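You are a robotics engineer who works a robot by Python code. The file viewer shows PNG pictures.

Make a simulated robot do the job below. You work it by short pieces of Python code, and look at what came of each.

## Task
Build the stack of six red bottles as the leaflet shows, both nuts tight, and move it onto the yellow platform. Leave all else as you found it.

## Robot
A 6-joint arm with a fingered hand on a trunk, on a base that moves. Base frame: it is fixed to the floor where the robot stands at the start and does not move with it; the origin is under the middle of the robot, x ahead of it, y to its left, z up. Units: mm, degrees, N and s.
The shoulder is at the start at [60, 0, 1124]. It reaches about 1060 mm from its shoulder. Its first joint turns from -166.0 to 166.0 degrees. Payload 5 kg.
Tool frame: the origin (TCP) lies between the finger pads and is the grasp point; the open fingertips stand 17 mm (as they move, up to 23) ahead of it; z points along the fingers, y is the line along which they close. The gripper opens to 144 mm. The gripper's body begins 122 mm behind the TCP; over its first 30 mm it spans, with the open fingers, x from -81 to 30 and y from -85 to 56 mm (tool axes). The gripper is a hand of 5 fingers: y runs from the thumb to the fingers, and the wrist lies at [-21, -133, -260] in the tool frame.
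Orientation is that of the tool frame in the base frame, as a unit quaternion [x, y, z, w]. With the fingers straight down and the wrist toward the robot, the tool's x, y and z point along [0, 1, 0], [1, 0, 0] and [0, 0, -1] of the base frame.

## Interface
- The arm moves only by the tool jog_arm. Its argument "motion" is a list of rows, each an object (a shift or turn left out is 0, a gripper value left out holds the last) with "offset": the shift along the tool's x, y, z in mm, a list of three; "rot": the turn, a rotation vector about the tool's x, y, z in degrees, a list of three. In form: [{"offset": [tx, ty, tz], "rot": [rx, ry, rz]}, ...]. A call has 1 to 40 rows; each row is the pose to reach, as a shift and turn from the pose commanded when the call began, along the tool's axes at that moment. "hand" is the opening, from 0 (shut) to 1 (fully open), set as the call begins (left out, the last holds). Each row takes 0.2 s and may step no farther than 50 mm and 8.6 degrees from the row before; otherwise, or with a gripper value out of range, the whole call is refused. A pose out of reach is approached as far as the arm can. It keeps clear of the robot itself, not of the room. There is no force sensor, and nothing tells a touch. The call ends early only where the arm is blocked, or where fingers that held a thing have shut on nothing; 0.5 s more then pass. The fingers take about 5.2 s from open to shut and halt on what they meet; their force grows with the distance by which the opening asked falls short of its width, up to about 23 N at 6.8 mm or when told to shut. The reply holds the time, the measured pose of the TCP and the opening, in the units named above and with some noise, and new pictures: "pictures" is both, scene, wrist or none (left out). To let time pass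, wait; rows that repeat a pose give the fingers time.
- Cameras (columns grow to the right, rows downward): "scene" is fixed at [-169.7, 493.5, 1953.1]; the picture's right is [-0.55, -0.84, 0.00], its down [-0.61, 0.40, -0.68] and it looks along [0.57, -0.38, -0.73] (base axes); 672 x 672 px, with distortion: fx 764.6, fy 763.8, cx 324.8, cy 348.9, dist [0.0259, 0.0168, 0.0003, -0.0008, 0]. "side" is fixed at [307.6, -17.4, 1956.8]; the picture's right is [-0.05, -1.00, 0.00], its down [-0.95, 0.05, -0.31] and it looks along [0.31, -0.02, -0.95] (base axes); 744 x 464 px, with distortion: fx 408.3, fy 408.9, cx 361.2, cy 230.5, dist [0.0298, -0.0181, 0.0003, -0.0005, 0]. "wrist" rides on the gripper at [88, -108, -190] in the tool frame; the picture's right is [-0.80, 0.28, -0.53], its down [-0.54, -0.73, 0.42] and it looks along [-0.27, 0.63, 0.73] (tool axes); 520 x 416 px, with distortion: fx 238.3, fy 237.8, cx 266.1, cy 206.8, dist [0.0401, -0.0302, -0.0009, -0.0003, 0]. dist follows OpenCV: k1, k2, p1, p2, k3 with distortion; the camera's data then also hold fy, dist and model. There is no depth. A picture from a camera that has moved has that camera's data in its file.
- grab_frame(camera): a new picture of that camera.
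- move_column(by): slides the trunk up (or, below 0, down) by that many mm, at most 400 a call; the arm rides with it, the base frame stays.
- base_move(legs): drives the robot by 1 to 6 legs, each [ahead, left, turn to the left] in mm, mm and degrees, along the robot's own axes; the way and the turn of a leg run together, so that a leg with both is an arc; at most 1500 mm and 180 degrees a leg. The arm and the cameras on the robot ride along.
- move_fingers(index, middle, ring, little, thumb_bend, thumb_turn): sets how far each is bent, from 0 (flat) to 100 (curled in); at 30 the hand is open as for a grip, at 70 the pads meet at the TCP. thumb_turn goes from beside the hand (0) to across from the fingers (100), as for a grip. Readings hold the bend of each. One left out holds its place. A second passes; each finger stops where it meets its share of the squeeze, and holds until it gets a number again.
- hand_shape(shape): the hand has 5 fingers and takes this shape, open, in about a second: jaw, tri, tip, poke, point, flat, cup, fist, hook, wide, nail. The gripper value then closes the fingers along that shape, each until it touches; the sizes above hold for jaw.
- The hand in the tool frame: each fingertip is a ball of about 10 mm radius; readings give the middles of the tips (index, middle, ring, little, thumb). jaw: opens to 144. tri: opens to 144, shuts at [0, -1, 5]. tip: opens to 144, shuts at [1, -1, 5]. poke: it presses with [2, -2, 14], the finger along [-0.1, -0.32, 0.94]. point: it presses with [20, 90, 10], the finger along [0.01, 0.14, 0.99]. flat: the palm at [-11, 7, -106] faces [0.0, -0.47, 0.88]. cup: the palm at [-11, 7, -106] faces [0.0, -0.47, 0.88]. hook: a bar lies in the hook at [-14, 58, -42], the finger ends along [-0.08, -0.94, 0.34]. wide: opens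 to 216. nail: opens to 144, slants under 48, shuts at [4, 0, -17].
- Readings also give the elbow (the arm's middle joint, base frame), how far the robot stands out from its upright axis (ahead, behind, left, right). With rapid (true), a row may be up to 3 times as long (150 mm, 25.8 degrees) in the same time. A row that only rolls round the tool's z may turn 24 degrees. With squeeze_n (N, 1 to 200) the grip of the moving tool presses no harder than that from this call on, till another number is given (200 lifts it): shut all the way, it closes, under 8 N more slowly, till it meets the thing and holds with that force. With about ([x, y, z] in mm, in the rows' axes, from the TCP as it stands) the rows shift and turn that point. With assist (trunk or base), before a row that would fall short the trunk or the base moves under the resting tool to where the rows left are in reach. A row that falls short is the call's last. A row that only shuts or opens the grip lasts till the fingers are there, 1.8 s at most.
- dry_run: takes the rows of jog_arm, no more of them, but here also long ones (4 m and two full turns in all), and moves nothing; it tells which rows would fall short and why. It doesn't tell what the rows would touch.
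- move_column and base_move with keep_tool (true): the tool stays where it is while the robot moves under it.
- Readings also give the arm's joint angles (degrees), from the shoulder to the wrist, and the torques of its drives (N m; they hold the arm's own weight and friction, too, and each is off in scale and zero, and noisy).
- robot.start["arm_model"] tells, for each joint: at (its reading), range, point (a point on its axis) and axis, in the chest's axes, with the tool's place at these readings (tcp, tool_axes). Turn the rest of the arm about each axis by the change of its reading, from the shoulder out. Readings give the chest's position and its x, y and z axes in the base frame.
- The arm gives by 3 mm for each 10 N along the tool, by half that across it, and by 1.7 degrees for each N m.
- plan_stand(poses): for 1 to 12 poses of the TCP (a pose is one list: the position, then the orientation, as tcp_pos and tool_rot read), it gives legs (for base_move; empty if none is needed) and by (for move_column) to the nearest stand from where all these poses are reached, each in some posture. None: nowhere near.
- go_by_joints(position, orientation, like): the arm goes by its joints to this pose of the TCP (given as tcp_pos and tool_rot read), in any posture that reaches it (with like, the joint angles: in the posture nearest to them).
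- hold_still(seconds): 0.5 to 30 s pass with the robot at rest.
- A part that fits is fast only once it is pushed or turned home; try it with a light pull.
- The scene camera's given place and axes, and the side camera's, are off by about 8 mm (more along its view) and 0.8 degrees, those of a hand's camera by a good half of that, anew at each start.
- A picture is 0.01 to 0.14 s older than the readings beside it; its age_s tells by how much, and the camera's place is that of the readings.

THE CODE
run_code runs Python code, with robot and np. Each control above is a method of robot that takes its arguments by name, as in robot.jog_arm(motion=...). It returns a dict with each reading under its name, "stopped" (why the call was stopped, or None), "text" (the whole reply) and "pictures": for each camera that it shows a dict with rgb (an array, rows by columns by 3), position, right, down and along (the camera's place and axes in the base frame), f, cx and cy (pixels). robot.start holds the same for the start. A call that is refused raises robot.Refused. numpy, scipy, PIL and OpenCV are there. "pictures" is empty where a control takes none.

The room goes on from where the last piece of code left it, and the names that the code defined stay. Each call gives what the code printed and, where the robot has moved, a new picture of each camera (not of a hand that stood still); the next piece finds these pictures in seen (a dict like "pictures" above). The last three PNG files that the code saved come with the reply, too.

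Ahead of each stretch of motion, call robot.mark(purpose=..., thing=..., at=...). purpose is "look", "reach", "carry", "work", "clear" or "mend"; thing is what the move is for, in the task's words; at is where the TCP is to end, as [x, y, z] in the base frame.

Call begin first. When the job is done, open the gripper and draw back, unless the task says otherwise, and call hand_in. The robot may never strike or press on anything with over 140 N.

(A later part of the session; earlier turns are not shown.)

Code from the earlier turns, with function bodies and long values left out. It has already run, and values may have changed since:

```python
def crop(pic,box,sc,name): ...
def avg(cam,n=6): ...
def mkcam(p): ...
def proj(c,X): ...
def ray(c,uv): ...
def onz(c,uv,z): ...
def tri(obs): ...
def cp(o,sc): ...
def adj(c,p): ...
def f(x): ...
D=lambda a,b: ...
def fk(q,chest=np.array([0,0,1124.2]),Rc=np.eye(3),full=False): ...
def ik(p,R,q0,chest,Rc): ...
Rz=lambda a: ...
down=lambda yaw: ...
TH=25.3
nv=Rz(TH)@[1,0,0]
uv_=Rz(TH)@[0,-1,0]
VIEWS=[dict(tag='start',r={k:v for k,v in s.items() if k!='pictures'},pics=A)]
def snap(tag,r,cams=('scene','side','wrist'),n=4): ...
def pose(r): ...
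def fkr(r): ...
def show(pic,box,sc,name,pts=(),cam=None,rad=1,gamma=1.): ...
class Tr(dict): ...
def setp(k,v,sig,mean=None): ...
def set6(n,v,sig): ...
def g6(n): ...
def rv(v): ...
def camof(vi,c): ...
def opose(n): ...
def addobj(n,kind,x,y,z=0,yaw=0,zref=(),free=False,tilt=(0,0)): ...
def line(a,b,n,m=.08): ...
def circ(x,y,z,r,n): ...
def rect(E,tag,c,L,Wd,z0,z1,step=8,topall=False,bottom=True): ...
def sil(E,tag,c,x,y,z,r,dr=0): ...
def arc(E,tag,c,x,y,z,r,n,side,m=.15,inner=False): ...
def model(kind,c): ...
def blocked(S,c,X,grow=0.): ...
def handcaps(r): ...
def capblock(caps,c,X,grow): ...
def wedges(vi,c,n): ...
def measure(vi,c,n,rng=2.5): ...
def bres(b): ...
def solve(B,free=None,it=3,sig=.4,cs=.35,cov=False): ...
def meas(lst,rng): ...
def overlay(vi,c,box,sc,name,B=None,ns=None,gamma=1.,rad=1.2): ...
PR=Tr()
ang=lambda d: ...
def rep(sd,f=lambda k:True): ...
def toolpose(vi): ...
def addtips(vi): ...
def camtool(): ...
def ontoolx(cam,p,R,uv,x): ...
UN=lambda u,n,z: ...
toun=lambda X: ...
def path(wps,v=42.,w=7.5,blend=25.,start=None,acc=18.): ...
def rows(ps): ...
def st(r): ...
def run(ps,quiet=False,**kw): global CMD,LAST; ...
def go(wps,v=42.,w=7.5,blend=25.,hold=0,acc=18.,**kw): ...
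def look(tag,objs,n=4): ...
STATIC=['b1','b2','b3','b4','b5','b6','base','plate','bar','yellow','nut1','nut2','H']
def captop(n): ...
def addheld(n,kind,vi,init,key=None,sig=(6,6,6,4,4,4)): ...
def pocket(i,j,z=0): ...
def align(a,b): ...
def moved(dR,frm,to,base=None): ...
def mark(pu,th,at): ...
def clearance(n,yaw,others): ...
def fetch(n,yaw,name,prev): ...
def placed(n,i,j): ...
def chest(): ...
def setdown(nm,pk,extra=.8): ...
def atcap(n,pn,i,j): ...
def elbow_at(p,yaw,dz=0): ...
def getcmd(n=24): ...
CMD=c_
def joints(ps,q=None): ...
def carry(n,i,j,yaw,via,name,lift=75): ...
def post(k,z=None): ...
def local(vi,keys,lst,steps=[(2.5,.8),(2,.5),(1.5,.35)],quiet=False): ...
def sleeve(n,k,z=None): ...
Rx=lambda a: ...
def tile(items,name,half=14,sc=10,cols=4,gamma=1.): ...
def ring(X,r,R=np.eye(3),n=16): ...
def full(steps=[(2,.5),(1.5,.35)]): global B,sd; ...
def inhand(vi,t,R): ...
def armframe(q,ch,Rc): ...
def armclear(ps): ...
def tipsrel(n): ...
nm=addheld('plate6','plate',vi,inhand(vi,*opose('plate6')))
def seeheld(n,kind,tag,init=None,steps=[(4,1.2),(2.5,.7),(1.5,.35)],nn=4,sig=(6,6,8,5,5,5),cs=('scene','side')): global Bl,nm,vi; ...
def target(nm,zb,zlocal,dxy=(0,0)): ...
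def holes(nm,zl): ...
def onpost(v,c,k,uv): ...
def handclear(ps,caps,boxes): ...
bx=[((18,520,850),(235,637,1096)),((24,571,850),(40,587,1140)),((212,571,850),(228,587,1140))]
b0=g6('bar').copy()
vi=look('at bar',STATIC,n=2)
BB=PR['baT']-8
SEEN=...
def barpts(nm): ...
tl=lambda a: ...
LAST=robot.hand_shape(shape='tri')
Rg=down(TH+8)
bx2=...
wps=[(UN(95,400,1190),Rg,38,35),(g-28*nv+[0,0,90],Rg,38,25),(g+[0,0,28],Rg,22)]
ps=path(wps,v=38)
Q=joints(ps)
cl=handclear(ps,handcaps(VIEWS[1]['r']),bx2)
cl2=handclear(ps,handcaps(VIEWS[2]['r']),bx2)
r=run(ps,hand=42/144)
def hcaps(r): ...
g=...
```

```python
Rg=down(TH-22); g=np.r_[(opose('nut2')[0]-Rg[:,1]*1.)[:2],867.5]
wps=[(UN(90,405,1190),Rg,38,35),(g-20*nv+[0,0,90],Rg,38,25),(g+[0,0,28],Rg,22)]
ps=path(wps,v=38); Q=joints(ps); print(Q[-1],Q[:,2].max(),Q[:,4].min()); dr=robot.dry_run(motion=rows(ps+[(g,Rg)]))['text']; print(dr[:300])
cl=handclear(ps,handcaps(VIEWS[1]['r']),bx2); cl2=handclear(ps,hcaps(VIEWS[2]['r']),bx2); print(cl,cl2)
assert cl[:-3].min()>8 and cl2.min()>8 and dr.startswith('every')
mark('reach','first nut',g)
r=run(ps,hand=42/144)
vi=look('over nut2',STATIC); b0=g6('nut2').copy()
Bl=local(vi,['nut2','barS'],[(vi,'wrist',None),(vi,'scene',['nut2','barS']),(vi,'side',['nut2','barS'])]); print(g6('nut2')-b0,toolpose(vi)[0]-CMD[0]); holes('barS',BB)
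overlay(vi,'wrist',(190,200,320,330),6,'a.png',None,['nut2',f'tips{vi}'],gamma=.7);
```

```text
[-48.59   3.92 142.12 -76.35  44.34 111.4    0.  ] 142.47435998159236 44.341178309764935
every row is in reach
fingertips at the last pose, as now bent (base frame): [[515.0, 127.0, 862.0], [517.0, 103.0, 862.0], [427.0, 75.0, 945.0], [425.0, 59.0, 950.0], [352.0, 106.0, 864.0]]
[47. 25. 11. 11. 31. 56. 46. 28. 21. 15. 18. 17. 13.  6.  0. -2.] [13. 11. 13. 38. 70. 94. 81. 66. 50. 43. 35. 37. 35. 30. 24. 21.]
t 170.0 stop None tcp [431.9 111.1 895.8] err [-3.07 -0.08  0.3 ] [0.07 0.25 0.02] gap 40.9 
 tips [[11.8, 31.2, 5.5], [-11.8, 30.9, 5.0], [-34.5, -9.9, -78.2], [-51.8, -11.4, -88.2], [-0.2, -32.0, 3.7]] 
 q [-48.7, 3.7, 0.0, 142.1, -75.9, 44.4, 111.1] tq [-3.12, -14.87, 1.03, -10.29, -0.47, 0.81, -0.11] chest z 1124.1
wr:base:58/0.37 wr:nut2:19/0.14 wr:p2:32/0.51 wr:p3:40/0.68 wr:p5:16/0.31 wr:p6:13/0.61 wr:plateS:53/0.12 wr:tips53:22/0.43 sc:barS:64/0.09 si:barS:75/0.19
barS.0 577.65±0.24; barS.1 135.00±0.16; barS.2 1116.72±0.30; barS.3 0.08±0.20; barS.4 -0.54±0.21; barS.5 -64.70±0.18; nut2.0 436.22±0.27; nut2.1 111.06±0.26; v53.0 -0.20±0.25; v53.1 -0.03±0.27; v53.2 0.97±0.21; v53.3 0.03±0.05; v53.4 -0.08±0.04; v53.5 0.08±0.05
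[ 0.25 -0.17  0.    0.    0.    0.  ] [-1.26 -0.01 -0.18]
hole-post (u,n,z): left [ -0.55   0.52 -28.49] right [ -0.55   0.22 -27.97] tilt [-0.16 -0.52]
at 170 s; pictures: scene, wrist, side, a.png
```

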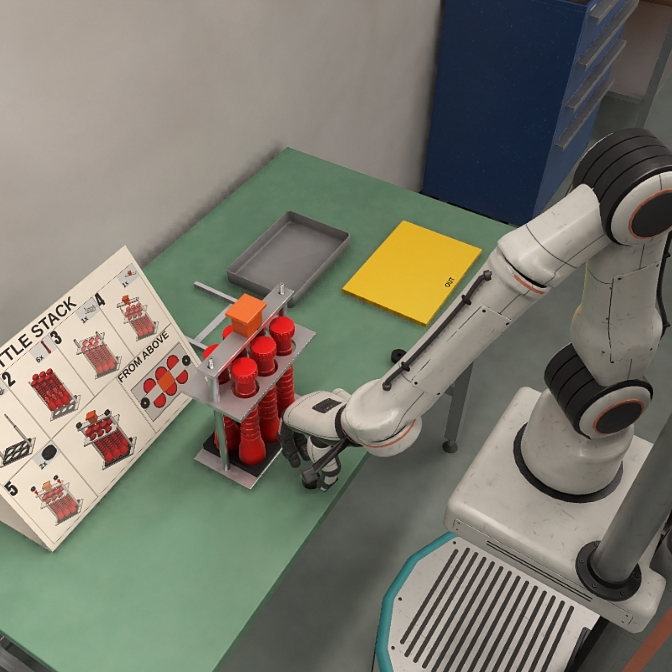

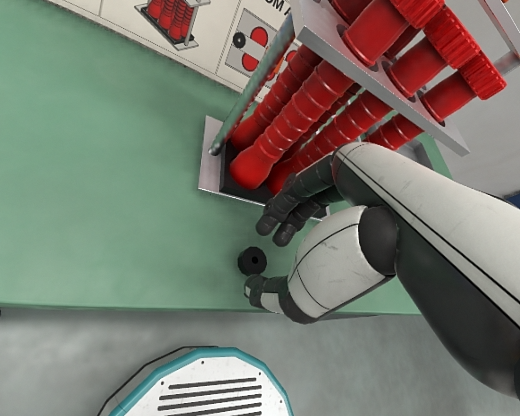

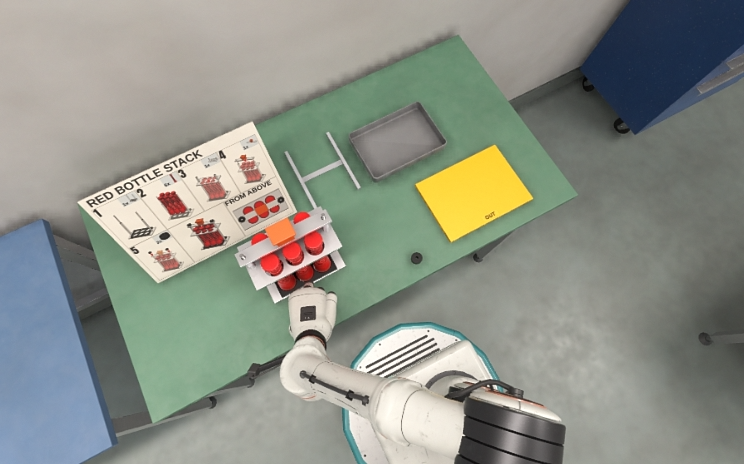

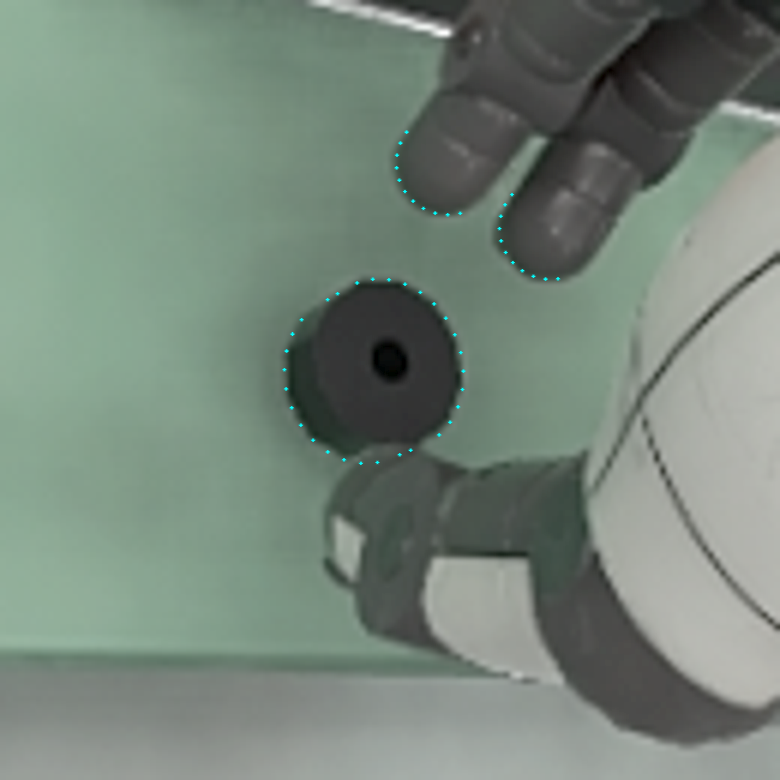

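```python
lib=open('lib.py').read()
lib=lib.replace("sil(E,'nut_s',c,0,0,[4,8],p['nr'])","sil(E,'nut_s',c,0,0,[4,8],p['nr']); arc(E,'n_h',c,0,0,p['nH'],p['nh'],16,'all',inner=True)")
lib=lib.replace("WT={'post1':.5,'post2':.6,'post_t':.7,'slv':.6,'r_bot':.6,'bar_h':.4}","WT=dict(post_t=.7,post1=.15,post2=.15,r_neck=.5,r_body=.4,r_cap=.5,r_top=.6,r_bot=.3,slv=.3,bar_h=.4,n_h=.7)")
open('lib.py','w').write(lib); exec(lib); setp('nh',3.9,.3)
g=np.r_[(opose('nut2')[0]-Rg[:,1]*1.3)[:2],867.6]+[.8,0,0]
r=go([(g,Rg)],v=12)
vi=look('at nut2',STATIC,n=2); Bl=local(vi,[],[(vi,'wrist',None)]); bb=[b for b in Bl if b['n']=='nut2'][0]; assert len(bb['i'])>12 and np.median(abs(bres(bb)))<.5
ini=inhand(vi,*opose('nut2')); print(ini)
r=run([CMD],hand=0,squeeze_n=12)
STATIC.remove('nut2'); seeheld('nut2','nut','grip nut',init=ini,sig=(4,4,.5,.5,.5,0))
overlay(vi,'wrist',(220,210,310,310),8,'a.png',Bl,[nm,f'tips{vi}'],gamma=.6);
```

```text
t 171.1 stop None tcp [434.8 110.7 867.9] err [-0.93 -0.29  0.3 ] [ 0.07  0.25 -0.06] gap 40.9 
 tips [[11.8, 31.2, 5.5], [-11.8, 30.9, 5.0], [-34.5, -9.9, -78.2], [-51.8, -11.4, -88.2], [-0.2, -32.0, 3.7]] 
 q [-48.5, 8.5, 0.0, 142.3, -81.3, 42.0, 119.2] tq [-2.88, -16.32, 1.19, -8.97, -0.4, 1.11, -0.11] chest z 1124.1
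wr:base:52/0.30 wr:nut2:25/0.16 wr:p2:25/0.38 wr:p3:29/0.57 wr:p5:19/0.53 wr:p6:13/0.52 wr:plateS:40/0.07 wr:tips54:10/0.35
v54.0 0.05±0.23; v54.1 -0.16±0.28; v54.2 -0.03±0.14; v54.3 0.02±0.06; v54.4 -0.04±0.05; v54.5 0.02±0.04
[-0.15  1.55 12.52 -0.19 -0.1  -3.3 ]
t 172.9 stop None tcp [434.7 110.6 867.9] err [-1.03 -0.39  0.3 ] [ 0.07  0.25 -0.06] gap 26.6 
 tips [[12.8, 21.4, 5.2], [-12.2, 21.8, 5.0], [-35.3, -9.0, -86.2], [-50.7, -9.0, -95.2], [-0.3, -23.6, 3.1]] 
 q [-48.6, 8.5, 0.0, 142.4, -81.3, 42.0, 119.2] tq [-2.74, -16.21, 1.12, -9.24, -0.29, 1.07, -0.06] chest z 1124.1
wr:base:51/0.27 wr:p2:26/0.44 wr:p3:29/0.56 wr:p5:19/0.54 wr:p6:14/0.46 wr:plateS:40/0.06 wr:tips55:8/0.42 wr:nut2@55:16/0.11
h55.0 0.02±0.32; h55.1 1.22±0.49; h55.2 12.52±0.50; h55.3 -0.19±0.50; h55.4 -0.12±0.50; v55.0 -0.10±0.28; v55.1 -0.19±0.29; v55.2 -0.04±0.19; v55.3 0.03±0.06; v55.4 -0.03±0.05; v55.5 0.06±0.05
tool err [-1.13  0.19 -0.18] [ 0.11  0.16 -0.02]
at 173 s; pictures: scene, wrist, side, a.png
```

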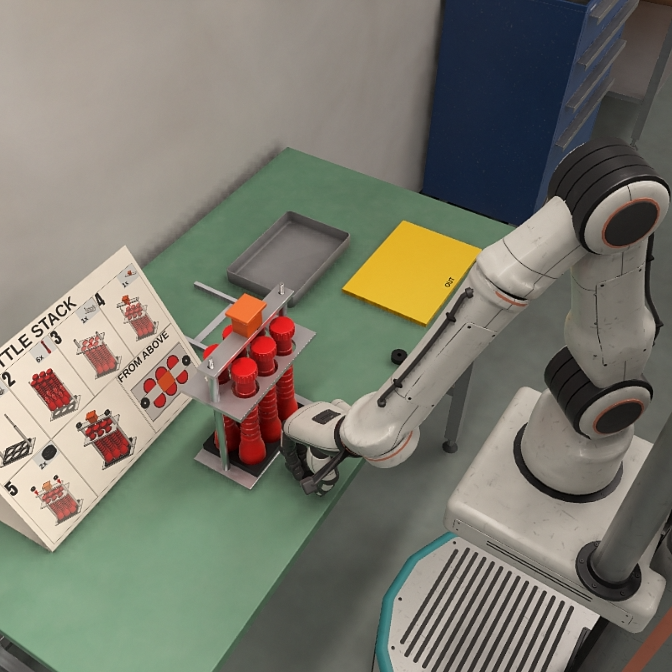

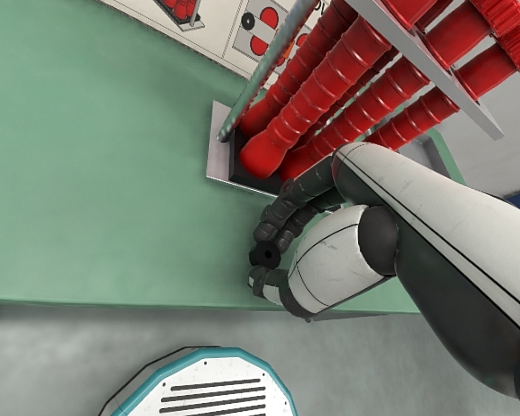

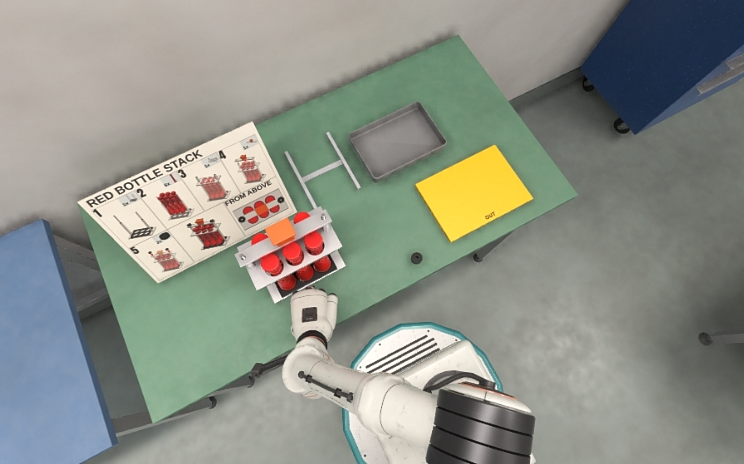

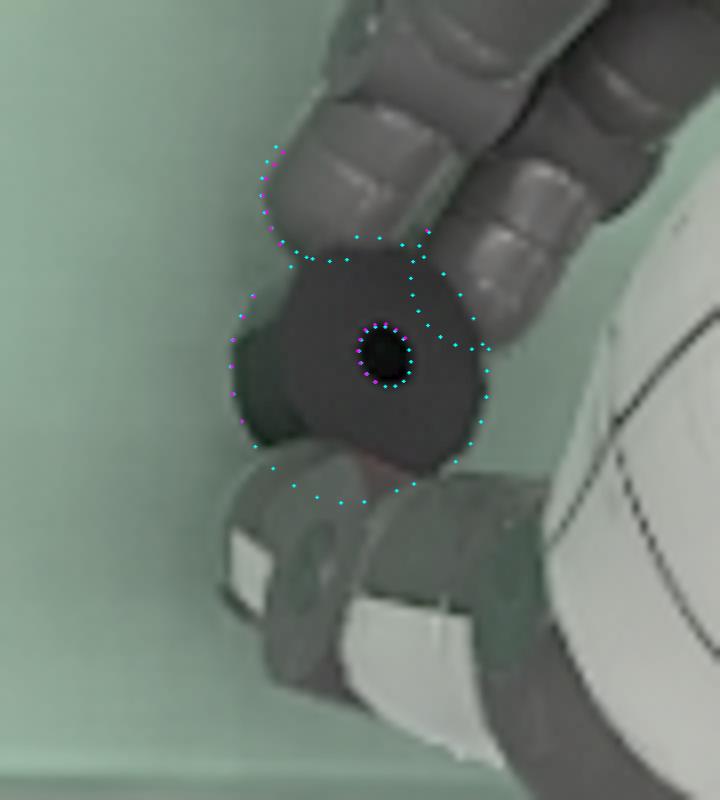

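```python
SEEN['nut','wrist']=lambda X:np.linalg.norm(X[:,:2],axis=1)<6
NB=-4.9; nc=g6(f'h{vi}')[:3]+[0,0,-NB]
RT=down(TH+118); pT=post(-1)+[0,0,3]-RT@nc; print(pT)
wps=[(CMD[0]+[0,0,40],CMD[1],22,15),(UN(55,425,1198),down(TH+48),42,40),(np.r_[pT[:2],1195],RT,38,14),(pT,RT,12)]
ps=path(wps,v=42,w=8.2,acc=14); Q=joints(ps); cl=handclear(ps,hcaps(LAST),bx2); print(len(ps),cl,abs(np.diff(Q,axis=0)).max(0),Q[:,2].max()); dr=robot.dry_run(motion=rows(ps))['text']; assert cl.min()>5 and dr.startswith('every'),dr
mark('carry','first nut',pT)
r=run(ps)
seeheld('nut2','nut','nut over post',nn=6,sig=(2,2,.5,1,1,0))
def nutoff(nm,k): t,R=opose(nm); e=toun(t+R[:,2]*NB-post(k)); print('nut foot - post tip',e); return e
nutoff(nm,-1)
overlay(vi,'wrist',(190,200,330,340),6,'a.png',Bl,[nm],gamma=.6); overlay(vi,'scene',(160,290,280,400),7,'b.png',Bl,[nm],gamma=.6); overlay(vi,'side',(200,215,290,295),9,'c.png',Bl,[nm],gamma=.6);
```

```text
[ 538.27  218.57 1160.09]
24 [28. 28. 26. 21. 19. 17. 27. 34. 57. 78. 96. 98. 94. 85. 72. 56. 43. 36. 38. 39. 35. 24. 13.  7.] [ 3.34  6.65  8.14 13.5   8.52 22.37  0.  ] 143.5041105972024
t 178.9 stop None tcp [ 539.7  217.8 1159.6] err [ 1.43 -0.77 -0.49] [ 0.1   0.31 -0.07] gap 23.6 
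 tips [[12.7, 20.1, 4.9], [-12.6, 20.4, 4.9], [-35.8, -5.8, -93.3], [-52.2, -7.4, -100.1], [0.1, -24.5, 4.5]] 
 q [-16.5, 24.7, 0.0, 72.0, -1.1, 113.5, -142.0] tq [-3.24, -28.12, 1.13, -13.32, 3.45, 1.76, -0.04] chest z 1124.1
wr:p1:7/0.44 wr:p2:24/0.52 wr:p3:11/0.28 wr:p4:16/0.18 wr:p5:12/0.33 wr:p6:13/0.05 wr:plateS:64/0.09 wr:barS:46/0.42 wr:tips56:8/0.45 wr:nut2@56:17/0.18 si:nut2@56:15/0.16
h56.0 0.04±0.29; h56.1 0.34±0.44; h56.2 12.62±0.47; h56.3 -0.27±0.99; h56.4 -0.34±0.97; v56.0 1.67±0.19; v56.1 -1.27±0.22; v56.2 1.22±0.19; v56.3 -0.02±0.05; v56.4 0.04±0.04; v56.5 -0.03±0.04
tool err [ 0.02  0.15 -0.76] [ 0.05  0.38 -0.05]
nut foot - post tip [0.56 0.4  2.15]
at 179 s; pictures: scene, wrist, side, a.png, b.png, c.png
```

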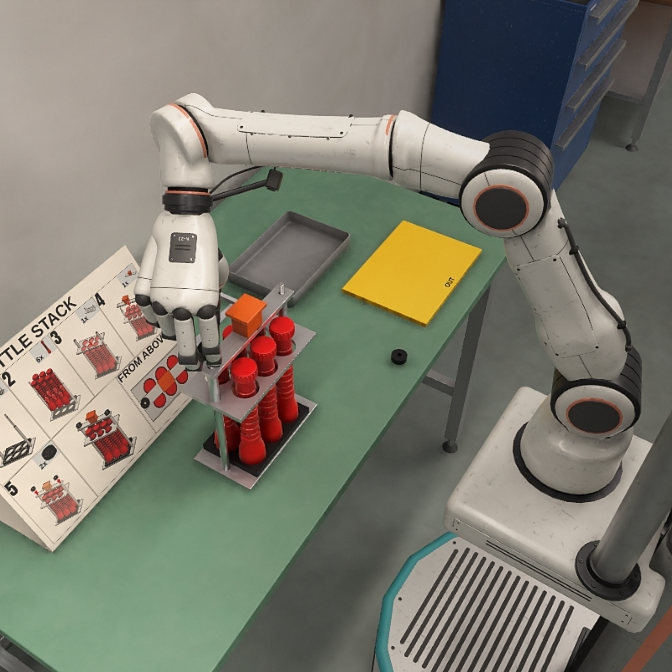

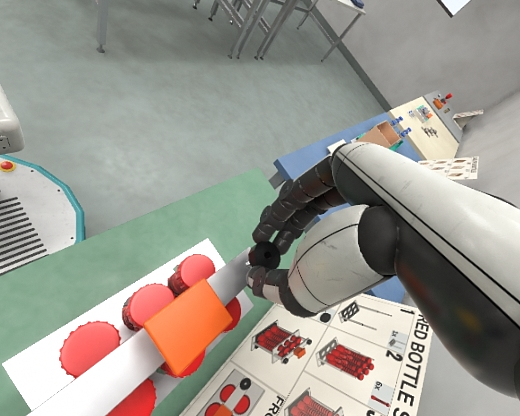

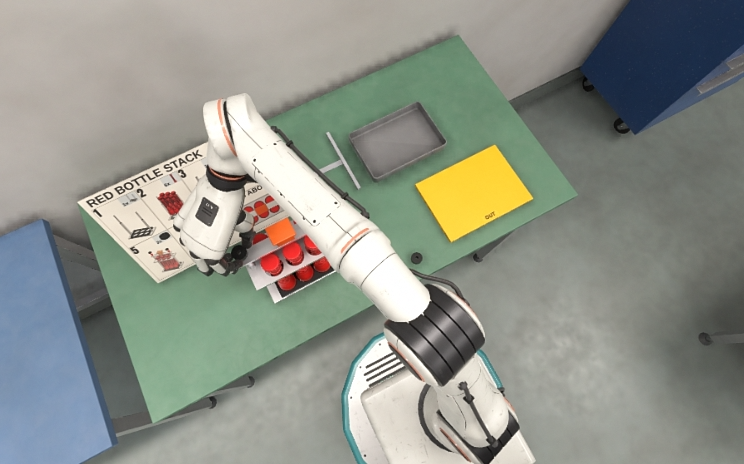

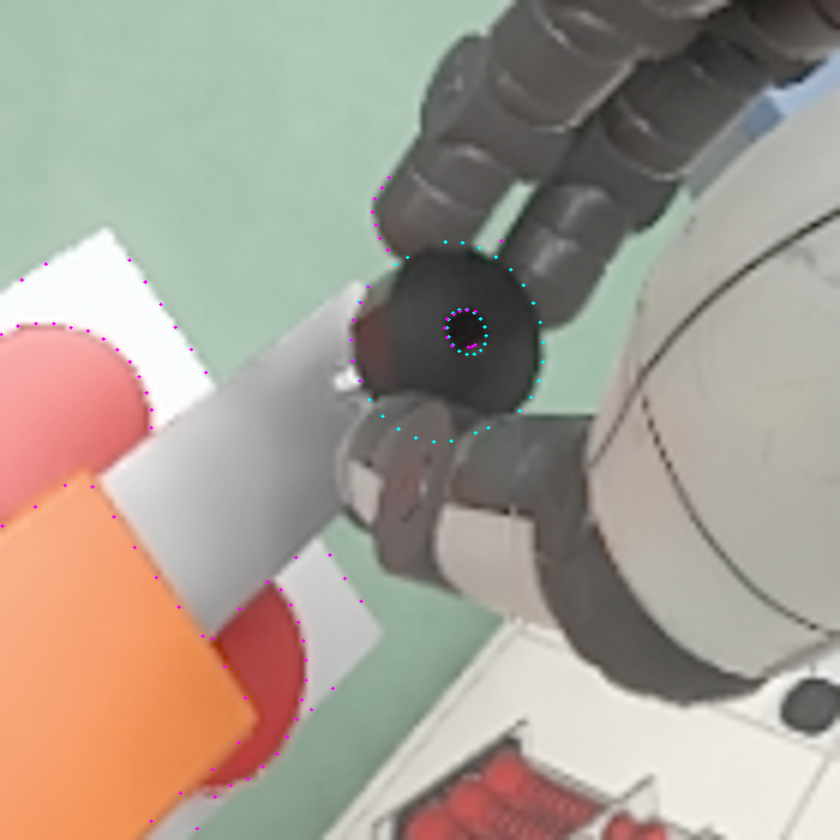

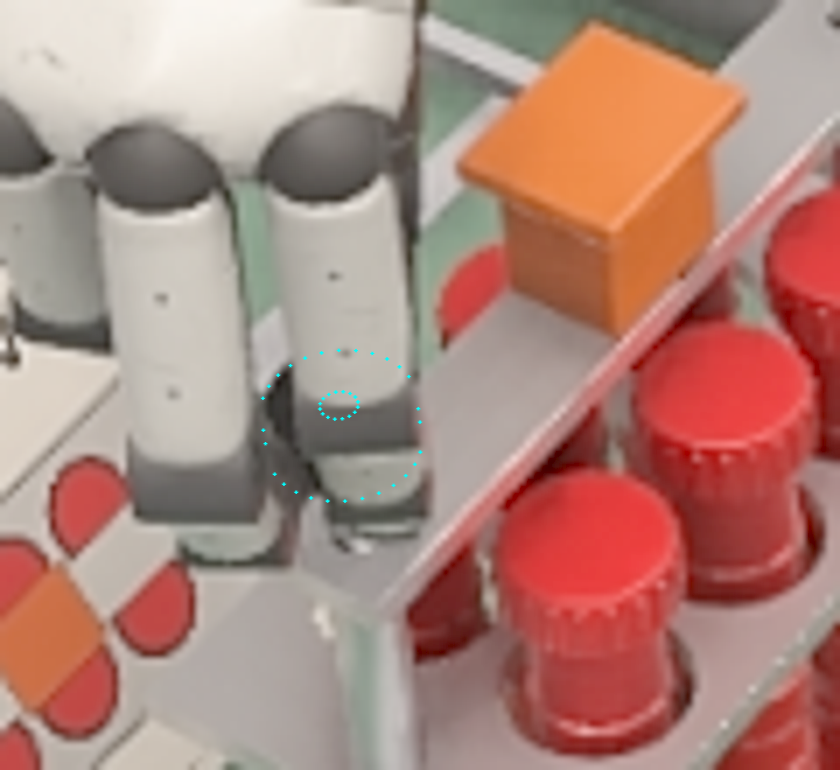

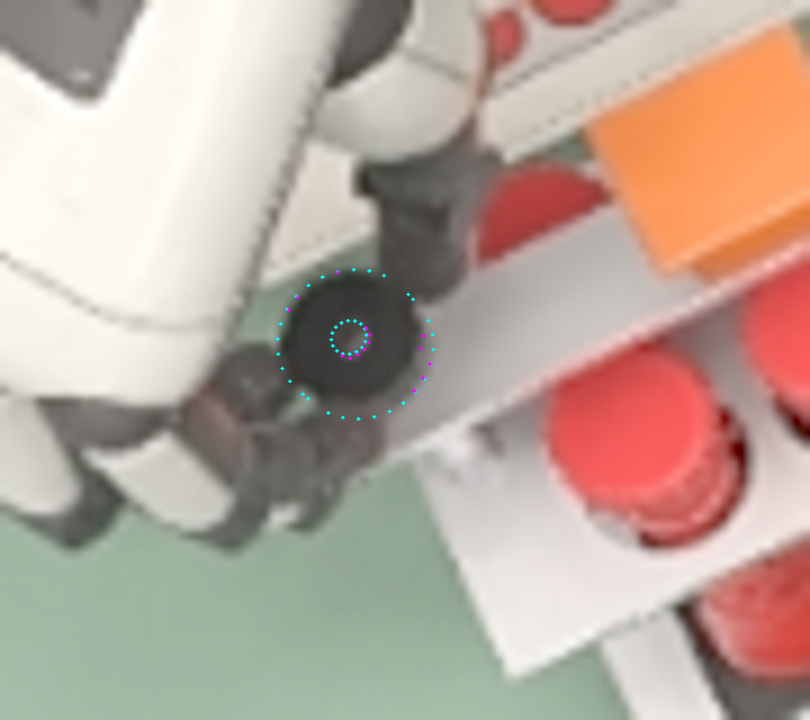

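```python
p0_,R0_=CMD; d=-.55*uv_-.45*nv
r=run([(p0_+d+[0,0,-z],R0_) for z in (.8,2.4,4.,5.2)])
seeheld('nut2','nut','nut on post',nn=4,sig=(2,2,.5,1,1,0),steps=[(2,.5),(1.5,.35)]); nutoff(nm,-1);
```

```text
t 180.0 stop None tcp [ 538.   217.6 1155.3] err [ 0.37 -1.27  0.41] [ 0.1   0.31 -0.07] gap 23.6 
 tips [[12.7, 20.1, 4.9], [-12.6, 20.4, 4.9], [-35.8, -5.8, -93.3], [-52.2, -7.4, -100.1], [0.1, -24.5, 4.5]] 
 q [-16.6, 24.6, 0.0, 72.9, -0.6, 112.6, -141.9] tq [-3.01, -28.22, 0.86, -13.62, 3.43, 1.7, -0.06] chest z 1124.1
wr:p1:7/0.28 wr:p2:23/0.57 wr:p3:10/0.21 wr:p4:16/0.19 wr:p5:11/0.25 wr:p6:13/0.07 wr:plateS:62/0.09 wr:barS:42/0.34 wr:tips57:8/0.45 wr:nut2@57:16/0.13 si:nut2@57:13/0.23
h57.0 -0.07±0.29; h57.1 0.11±0.43; h57.2 12.60±0.47; h57.3 -0.24±0.99; h57.4 -0.48±0.97; v57.0 0.43±0.21; v57.1 -0.21±0.22; v57.2 1.36±0.20; v57.3 -0.04±0.05; v57.4 0.01±0.04; v57.5 -0.03±0.04
tool err [-0.72 -0.29 -0.38] [ 0.04  0.41 -0.06]
nut foot - post tip [ 0.24 -0.71 -2.65]
at 180 s; pictures: scene, wrist, side
```

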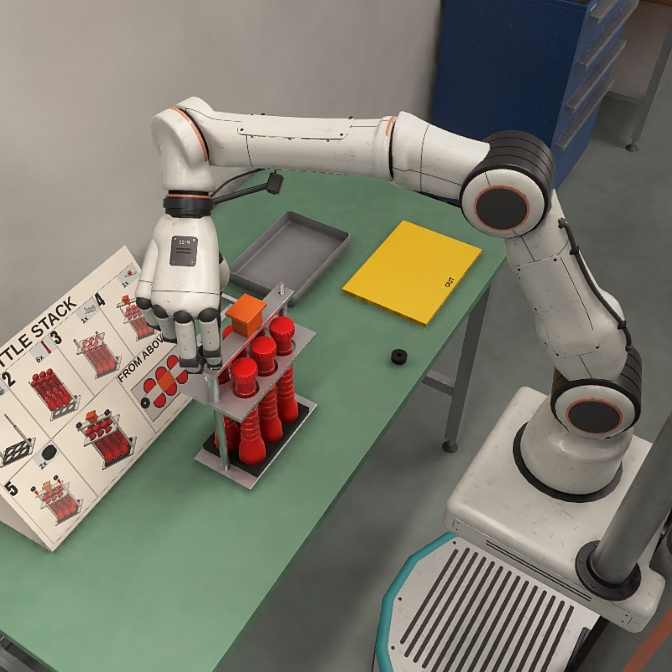

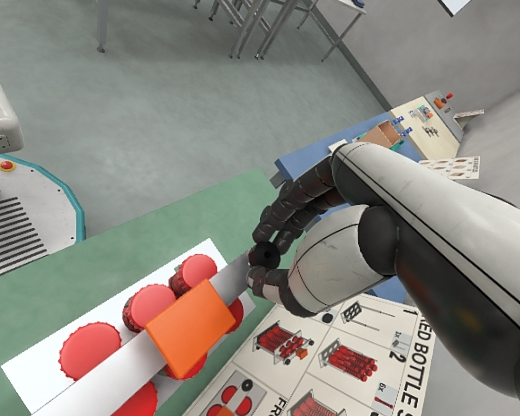

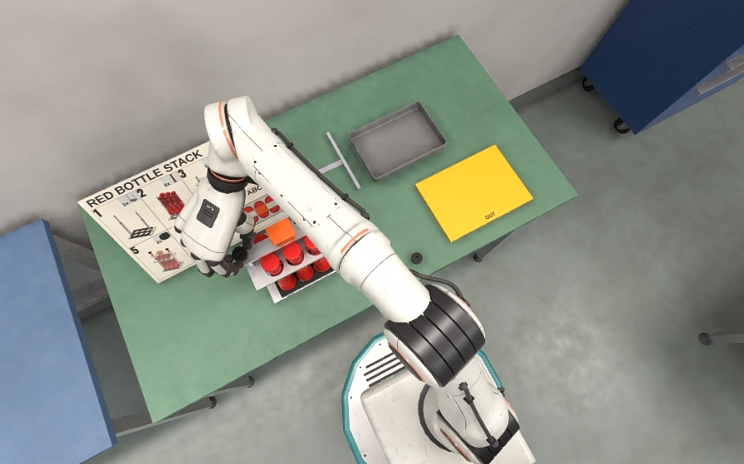

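```python
tq0=np.array(LAST['joint torques']); d=.5*nv-.15*uv_
for i in range(4):
    p0_,R0_=CMD; r=run([(p0_+d+[0,0,-z],R0_) for z in (2,4.)]); d=0
    dt=np.array(r['joint torques'])-tq0
    if dt[1]+dt[3]>2.2: break
seeheld('nut2','nut','nut on post',nn=4,sig=(2,2,1,1,1,0),steps=[(3,.8),(2,.5),(1.5,.35)]); nutoff(nm,-1)
overlay(vi,'wrist',(210,210,320,320),7,'a.png',Bl,[nm],gamma=.6);
```

```text
t 180.6 stop None tcp [ 537.8  218.2 1149.9] err [-0.22 -1.02 -0.99] [ 0.1   0.31 -0.07] gap 23.4 
 tips [[12.7, 20.1, 4.9], [-12.6, 20.4, 4.9], [-35.8, -5.8, -93.3], [-52.2, -7.4, -100.1], [0.3, -24.2, 4.2]] 
 q [-16.6, 24.7, 0.0, 73.3, -0.3, 112.0, -141.9] tq [-2.61, -27.9, 0.91, -13.4, 3.42, 1.72, -0.06] chest z 1124.1
t 181.5 stop None tcp [ 538.2  217.8 1147.3] err [ 0.18 -1.42  0.41] [ 0.1   0.31 -0.07] gap 23.4 
 tips [[11.5, 20.2, 5.5], [-12.6, 20.4, 4.9], [-35.8, -5.8, -93.3], [-52.2, -7.4, -100.1], [1.0, -23.2, 3.9]] 
 q [-16.6, 24.7, 0.0, 73.8, 0.0, 111.4, -142.0] tq [-2.23, -27.58, 1.0, -13.45, 3.0, 1.66, -0.1] chest z 1124.1
t 182.4 stop None tcp [ 537.9  219.  1141.8] err [-0.12 -0.22 -1.09] [-0.    0.51 -0.07] gap 22.7 
 tips [[11.5, 20.2, 5.5], [-13.2, 20.8, 6.2], [-35.8, -5.8, -93.3], [-52.2, -7.4, -100.1], [0.0, -23.7, 4.2]] 
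 q [-16.7, 24.9, 0.0, 74.2, 0.3, 110.8, -141.9] tq [-1.88, -28.07, 0.79, -13.62, 3.26, 1.33, -0.24] chest z 1124.1
t 183.3 stop None tcp [ 538.2  218.1 1142.2] err [ 0.18 -1.12  3.31] [-0.1   0.2  -0.17] gap 22.7 
 tips [[12.5, 18.9, 5.4], [-13.8, 21.1, 4.8], [-35.8, -5.8, -93.3], [-52.2, -7.4, -100.1], [-0.6, -23.1, 4.3]] 
 q [-16.7, 24.8, 0.0, 74.4, 0.3, 110.3, -141.6] tq [-2.34, -24.05, 1.06, -12.04, 2.31, 0.55, -0.29] chest z 1124.2
wr:p1:5/0.18 wr:p2:24/0.57 wr:p3:9/0.46 wr:p4:16/0.19 wr:p5:9/0.11 wr:p6:11/0.09 wr:plateS:54/0.10 wr:barS:48/0.46 wr:tips58:8/0.36 wr:nut2@58:6/0.18 si:nut2@58:9/0.05
h58.0 -0.06±0.43; h58.1 0.85±0.48; h58.2 12.26±0.80; h58.3 -0.24±0.99; h58.4 -0.38±0.99; v58.0 -0.98±0.17; v58.1 0.29±0.21; v58.2 -0.10±0.19; v58.3 -0.07±0.05; v58.4 -0.06±0.04; v58.5 -0.01±0.04
tool err [-0.71  0.07  2.05] [-0.13  0.13 -0.18]
nut foot - post tip [ -0.79  -0.34 -15.89]
at 183 s; pictures: scene, wrist, side, a.png
```

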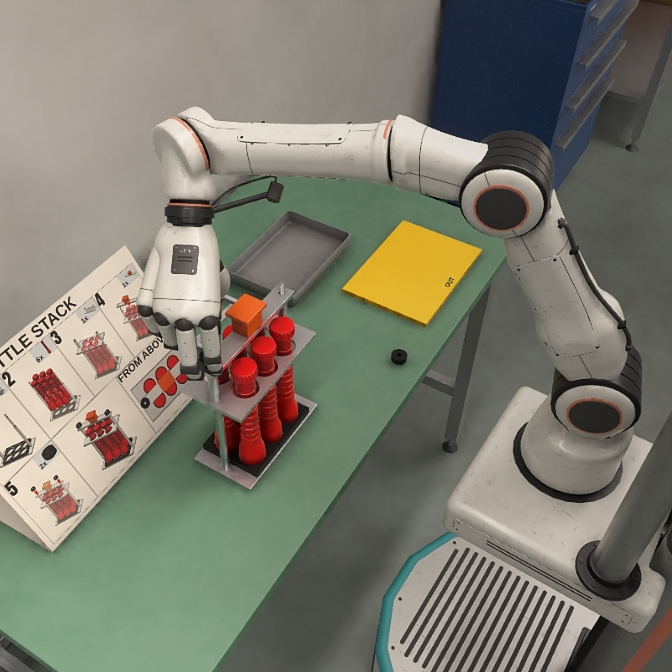

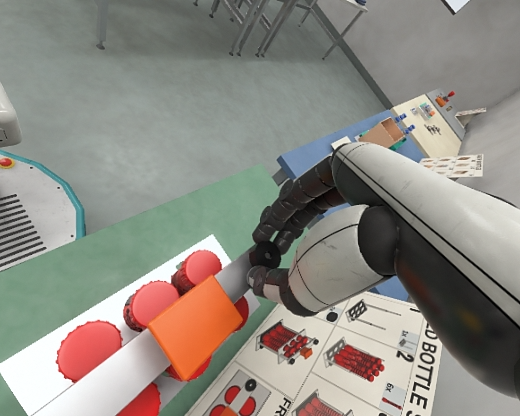

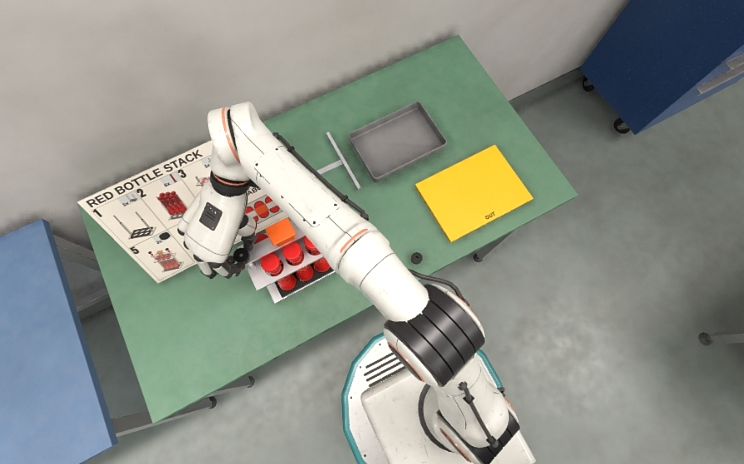

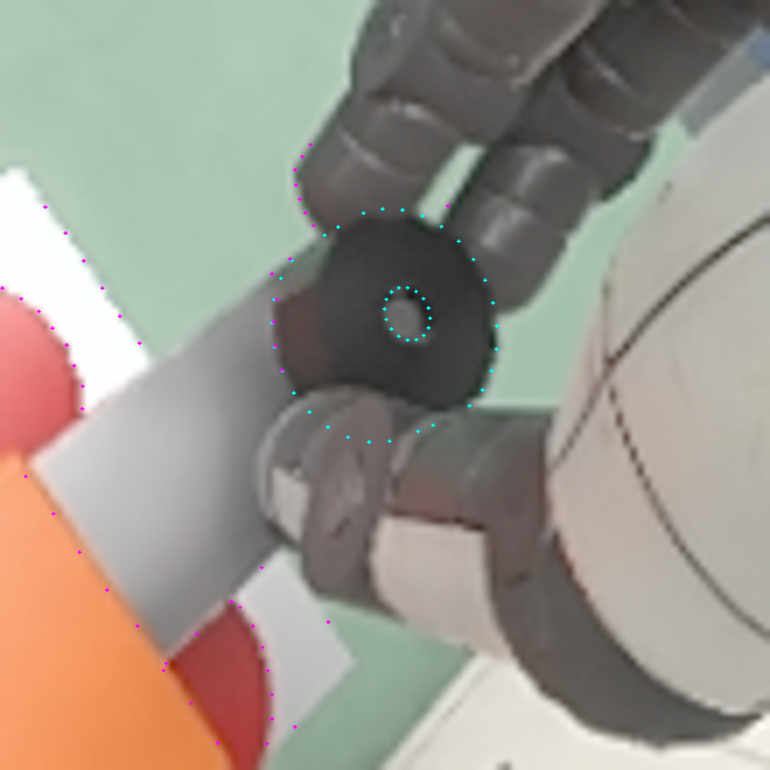

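```python
import inspect, time
pics={c:robot.grab_frame(camera=c)['pictures'][c] for c in ('scene','side','wrist')}
for c in pics: print(c,pics[c]['rgb'].shape)
show(pics['scene'],(0,0,672,672),1.5,'a.png')
show(pics['side'],(0,0,744,464),1.5,'b.png')
show(pics['wrist'],(0,0,520,416),2,'c.png')
print(post(-1),post(1))
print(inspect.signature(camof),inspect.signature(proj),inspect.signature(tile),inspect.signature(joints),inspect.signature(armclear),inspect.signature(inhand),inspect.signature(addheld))
print(bx2)
print(STATIC)
print({k:round(v,2) for k,v in PR.items() if not k.startswith(('v','h')) or k in('hx',)} )
```

```text
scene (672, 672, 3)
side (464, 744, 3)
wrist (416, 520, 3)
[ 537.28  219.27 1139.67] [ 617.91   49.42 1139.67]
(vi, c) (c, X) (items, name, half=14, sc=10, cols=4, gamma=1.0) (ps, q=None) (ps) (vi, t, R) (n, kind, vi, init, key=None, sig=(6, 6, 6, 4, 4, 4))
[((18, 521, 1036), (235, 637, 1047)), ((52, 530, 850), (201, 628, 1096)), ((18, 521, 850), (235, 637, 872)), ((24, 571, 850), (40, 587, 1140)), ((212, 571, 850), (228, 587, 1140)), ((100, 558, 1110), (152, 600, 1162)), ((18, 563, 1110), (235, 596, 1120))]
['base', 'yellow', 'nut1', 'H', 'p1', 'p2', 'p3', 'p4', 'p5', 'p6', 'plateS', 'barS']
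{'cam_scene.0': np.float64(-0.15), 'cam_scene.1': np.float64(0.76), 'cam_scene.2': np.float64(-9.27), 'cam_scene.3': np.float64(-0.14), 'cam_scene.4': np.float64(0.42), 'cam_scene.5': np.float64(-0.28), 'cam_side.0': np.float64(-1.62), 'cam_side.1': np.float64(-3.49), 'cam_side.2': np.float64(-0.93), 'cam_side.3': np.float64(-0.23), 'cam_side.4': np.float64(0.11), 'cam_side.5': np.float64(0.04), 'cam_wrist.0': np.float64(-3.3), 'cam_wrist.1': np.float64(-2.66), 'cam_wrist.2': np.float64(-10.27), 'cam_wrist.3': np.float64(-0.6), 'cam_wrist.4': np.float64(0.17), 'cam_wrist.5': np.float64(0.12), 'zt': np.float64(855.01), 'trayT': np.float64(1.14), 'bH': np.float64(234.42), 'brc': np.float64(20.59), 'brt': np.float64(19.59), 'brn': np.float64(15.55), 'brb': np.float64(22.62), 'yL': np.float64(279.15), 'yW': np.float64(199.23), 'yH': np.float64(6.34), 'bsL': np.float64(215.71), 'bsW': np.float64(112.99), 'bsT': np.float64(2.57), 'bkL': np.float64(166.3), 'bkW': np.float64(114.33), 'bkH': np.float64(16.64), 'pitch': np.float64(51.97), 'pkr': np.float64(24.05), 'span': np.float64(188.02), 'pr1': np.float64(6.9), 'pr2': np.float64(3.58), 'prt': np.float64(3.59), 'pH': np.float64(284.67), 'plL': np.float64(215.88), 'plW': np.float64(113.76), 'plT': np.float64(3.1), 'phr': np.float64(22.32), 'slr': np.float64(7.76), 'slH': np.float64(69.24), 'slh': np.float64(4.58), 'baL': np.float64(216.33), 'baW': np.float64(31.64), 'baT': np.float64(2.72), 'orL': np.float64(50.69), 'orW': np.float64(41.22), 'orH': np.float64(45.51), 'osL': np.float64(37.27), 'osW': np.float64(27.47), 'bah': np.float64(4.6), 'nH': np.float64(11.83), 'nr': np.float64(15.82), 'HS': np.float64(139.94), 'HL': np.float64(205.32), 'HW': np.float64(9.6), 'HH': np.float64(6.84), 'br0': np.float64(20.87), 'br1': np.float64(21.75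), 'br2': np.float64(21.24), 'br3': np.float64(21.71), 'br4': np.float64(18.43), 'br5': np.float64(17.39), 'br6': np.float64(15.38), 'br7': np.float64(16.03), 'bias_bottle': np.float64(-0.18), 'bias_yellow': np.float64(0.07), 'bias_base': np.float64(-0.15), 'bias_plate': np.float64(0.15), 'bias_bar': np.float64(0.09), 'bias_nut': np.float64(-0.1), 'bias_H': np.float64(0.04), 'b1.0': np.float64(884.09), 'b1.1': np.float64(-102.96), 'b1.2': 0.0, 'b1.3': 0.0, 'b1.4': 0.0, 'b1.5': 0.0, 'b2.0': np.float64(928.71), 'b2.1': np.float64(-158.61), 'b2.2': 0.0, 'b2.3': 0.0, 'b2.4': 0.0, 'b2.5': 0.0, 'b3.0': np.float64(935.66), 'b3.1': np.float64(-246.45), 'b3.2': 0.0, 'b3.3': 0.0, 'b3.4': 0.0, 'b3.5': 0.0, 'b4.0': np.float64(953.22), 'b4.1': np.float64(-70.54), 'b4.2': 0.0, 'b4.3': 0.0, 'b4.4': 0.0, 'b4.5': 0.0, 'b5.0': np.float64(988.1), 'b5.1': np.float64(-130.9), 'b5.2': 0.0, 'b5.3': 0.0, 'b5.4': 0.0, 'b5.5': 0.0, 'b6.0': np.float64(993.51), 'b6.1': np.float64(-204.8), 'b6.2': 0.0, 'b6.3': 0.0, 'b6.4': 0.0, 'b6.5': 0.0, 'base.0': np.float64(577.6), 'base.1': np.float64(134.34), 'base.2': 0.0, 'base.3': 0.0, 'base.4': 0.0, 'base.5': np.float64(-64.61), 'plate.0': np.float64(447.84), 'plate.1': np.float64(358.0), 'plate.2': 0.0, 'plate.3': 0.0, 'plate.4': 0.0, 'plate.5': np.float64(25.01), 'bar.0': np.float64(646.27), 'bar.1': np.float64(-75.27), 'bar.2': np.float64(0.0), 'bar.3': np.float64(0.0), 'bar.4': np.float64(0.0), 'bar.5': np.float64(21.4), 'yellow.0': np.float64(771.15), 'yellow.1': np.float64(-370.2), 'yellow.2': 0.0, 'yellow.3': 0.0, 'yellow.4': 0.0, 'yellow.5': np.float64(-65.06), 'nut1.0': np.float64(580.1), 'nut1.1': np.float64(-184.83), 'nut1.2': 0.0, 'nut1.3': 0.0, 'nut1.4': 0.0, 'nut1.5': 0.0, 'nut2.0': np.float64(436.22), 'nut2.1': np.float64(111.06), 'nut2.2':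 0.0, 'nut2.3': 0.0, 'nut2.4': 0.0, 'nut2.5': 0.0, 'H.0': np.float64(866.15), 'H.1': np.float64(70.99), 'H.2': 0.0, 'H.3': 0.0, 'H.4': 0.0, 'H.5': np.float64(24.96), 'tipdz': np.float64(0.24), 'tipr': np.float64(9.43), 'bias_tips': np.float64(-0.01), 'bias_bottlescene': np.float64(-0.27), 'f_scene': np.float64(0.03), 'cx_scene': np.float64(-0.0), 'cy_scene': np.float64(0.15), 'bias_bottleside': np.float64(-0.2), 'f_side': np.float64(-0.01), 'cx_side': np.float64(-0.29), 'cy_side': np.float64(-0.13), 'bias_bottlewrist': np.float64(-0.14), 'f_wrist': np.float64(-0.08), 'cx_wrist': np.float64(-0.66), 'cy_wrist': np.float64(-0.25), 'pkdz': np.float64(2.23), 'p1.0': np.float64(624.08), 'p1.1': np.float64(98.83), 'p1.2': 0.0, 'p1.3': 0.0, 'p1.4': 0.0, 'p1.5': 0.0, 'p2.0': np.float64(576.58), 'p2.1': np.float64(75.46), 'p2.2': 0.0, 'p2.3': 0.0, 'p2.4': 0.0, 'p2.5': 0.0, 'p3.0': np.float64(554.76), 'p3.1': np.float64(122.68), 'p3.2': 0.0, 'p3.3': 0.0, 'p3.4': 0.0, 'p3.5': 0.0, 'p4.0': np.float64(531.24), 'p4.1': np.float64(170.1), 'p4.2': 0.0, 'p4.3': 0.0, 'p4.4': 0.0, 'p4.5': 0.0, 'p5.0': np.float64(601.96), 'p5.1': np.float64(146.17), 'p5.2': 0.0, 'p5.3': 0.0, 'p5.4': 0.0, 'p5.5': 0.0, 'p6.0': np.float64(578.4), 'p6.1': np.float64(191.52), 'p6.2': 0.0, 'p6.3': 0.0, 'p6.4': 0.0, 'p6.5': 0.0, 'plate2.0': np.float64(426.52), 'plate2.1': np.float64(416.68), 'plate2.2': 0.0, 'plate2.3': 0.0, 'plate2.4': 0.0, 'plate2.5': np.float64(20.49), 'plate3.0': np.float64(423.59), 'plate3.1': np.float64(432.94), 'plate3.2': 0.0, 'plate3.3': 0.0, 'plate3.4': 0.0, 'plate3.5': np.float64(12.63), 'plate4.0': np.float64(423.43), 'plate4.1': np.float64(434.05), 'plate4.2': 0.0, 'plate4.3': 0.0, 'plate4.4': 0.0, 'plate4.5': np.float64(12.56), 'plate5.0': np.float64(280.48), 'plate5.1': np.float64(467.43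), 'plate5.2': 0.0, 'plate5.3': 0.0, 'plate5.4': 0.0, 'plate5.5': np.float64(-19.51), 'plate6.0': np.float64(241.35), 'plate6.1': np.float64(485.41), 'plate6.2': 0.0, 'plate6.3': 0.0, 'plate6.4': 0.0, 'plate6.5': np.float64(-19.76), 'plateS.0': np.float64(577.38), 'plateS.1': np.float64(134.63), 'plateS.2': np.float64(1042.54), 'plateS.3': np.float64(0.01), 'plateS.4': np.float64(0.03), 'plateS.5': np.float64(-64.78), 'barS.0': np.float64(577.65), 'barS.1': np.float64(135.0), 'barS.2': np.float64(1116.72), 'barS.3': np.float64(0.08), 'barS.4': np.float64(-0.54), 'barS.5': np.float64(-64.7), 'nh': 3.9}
at 183 s; pictures: a.png, b.png, c.png
```

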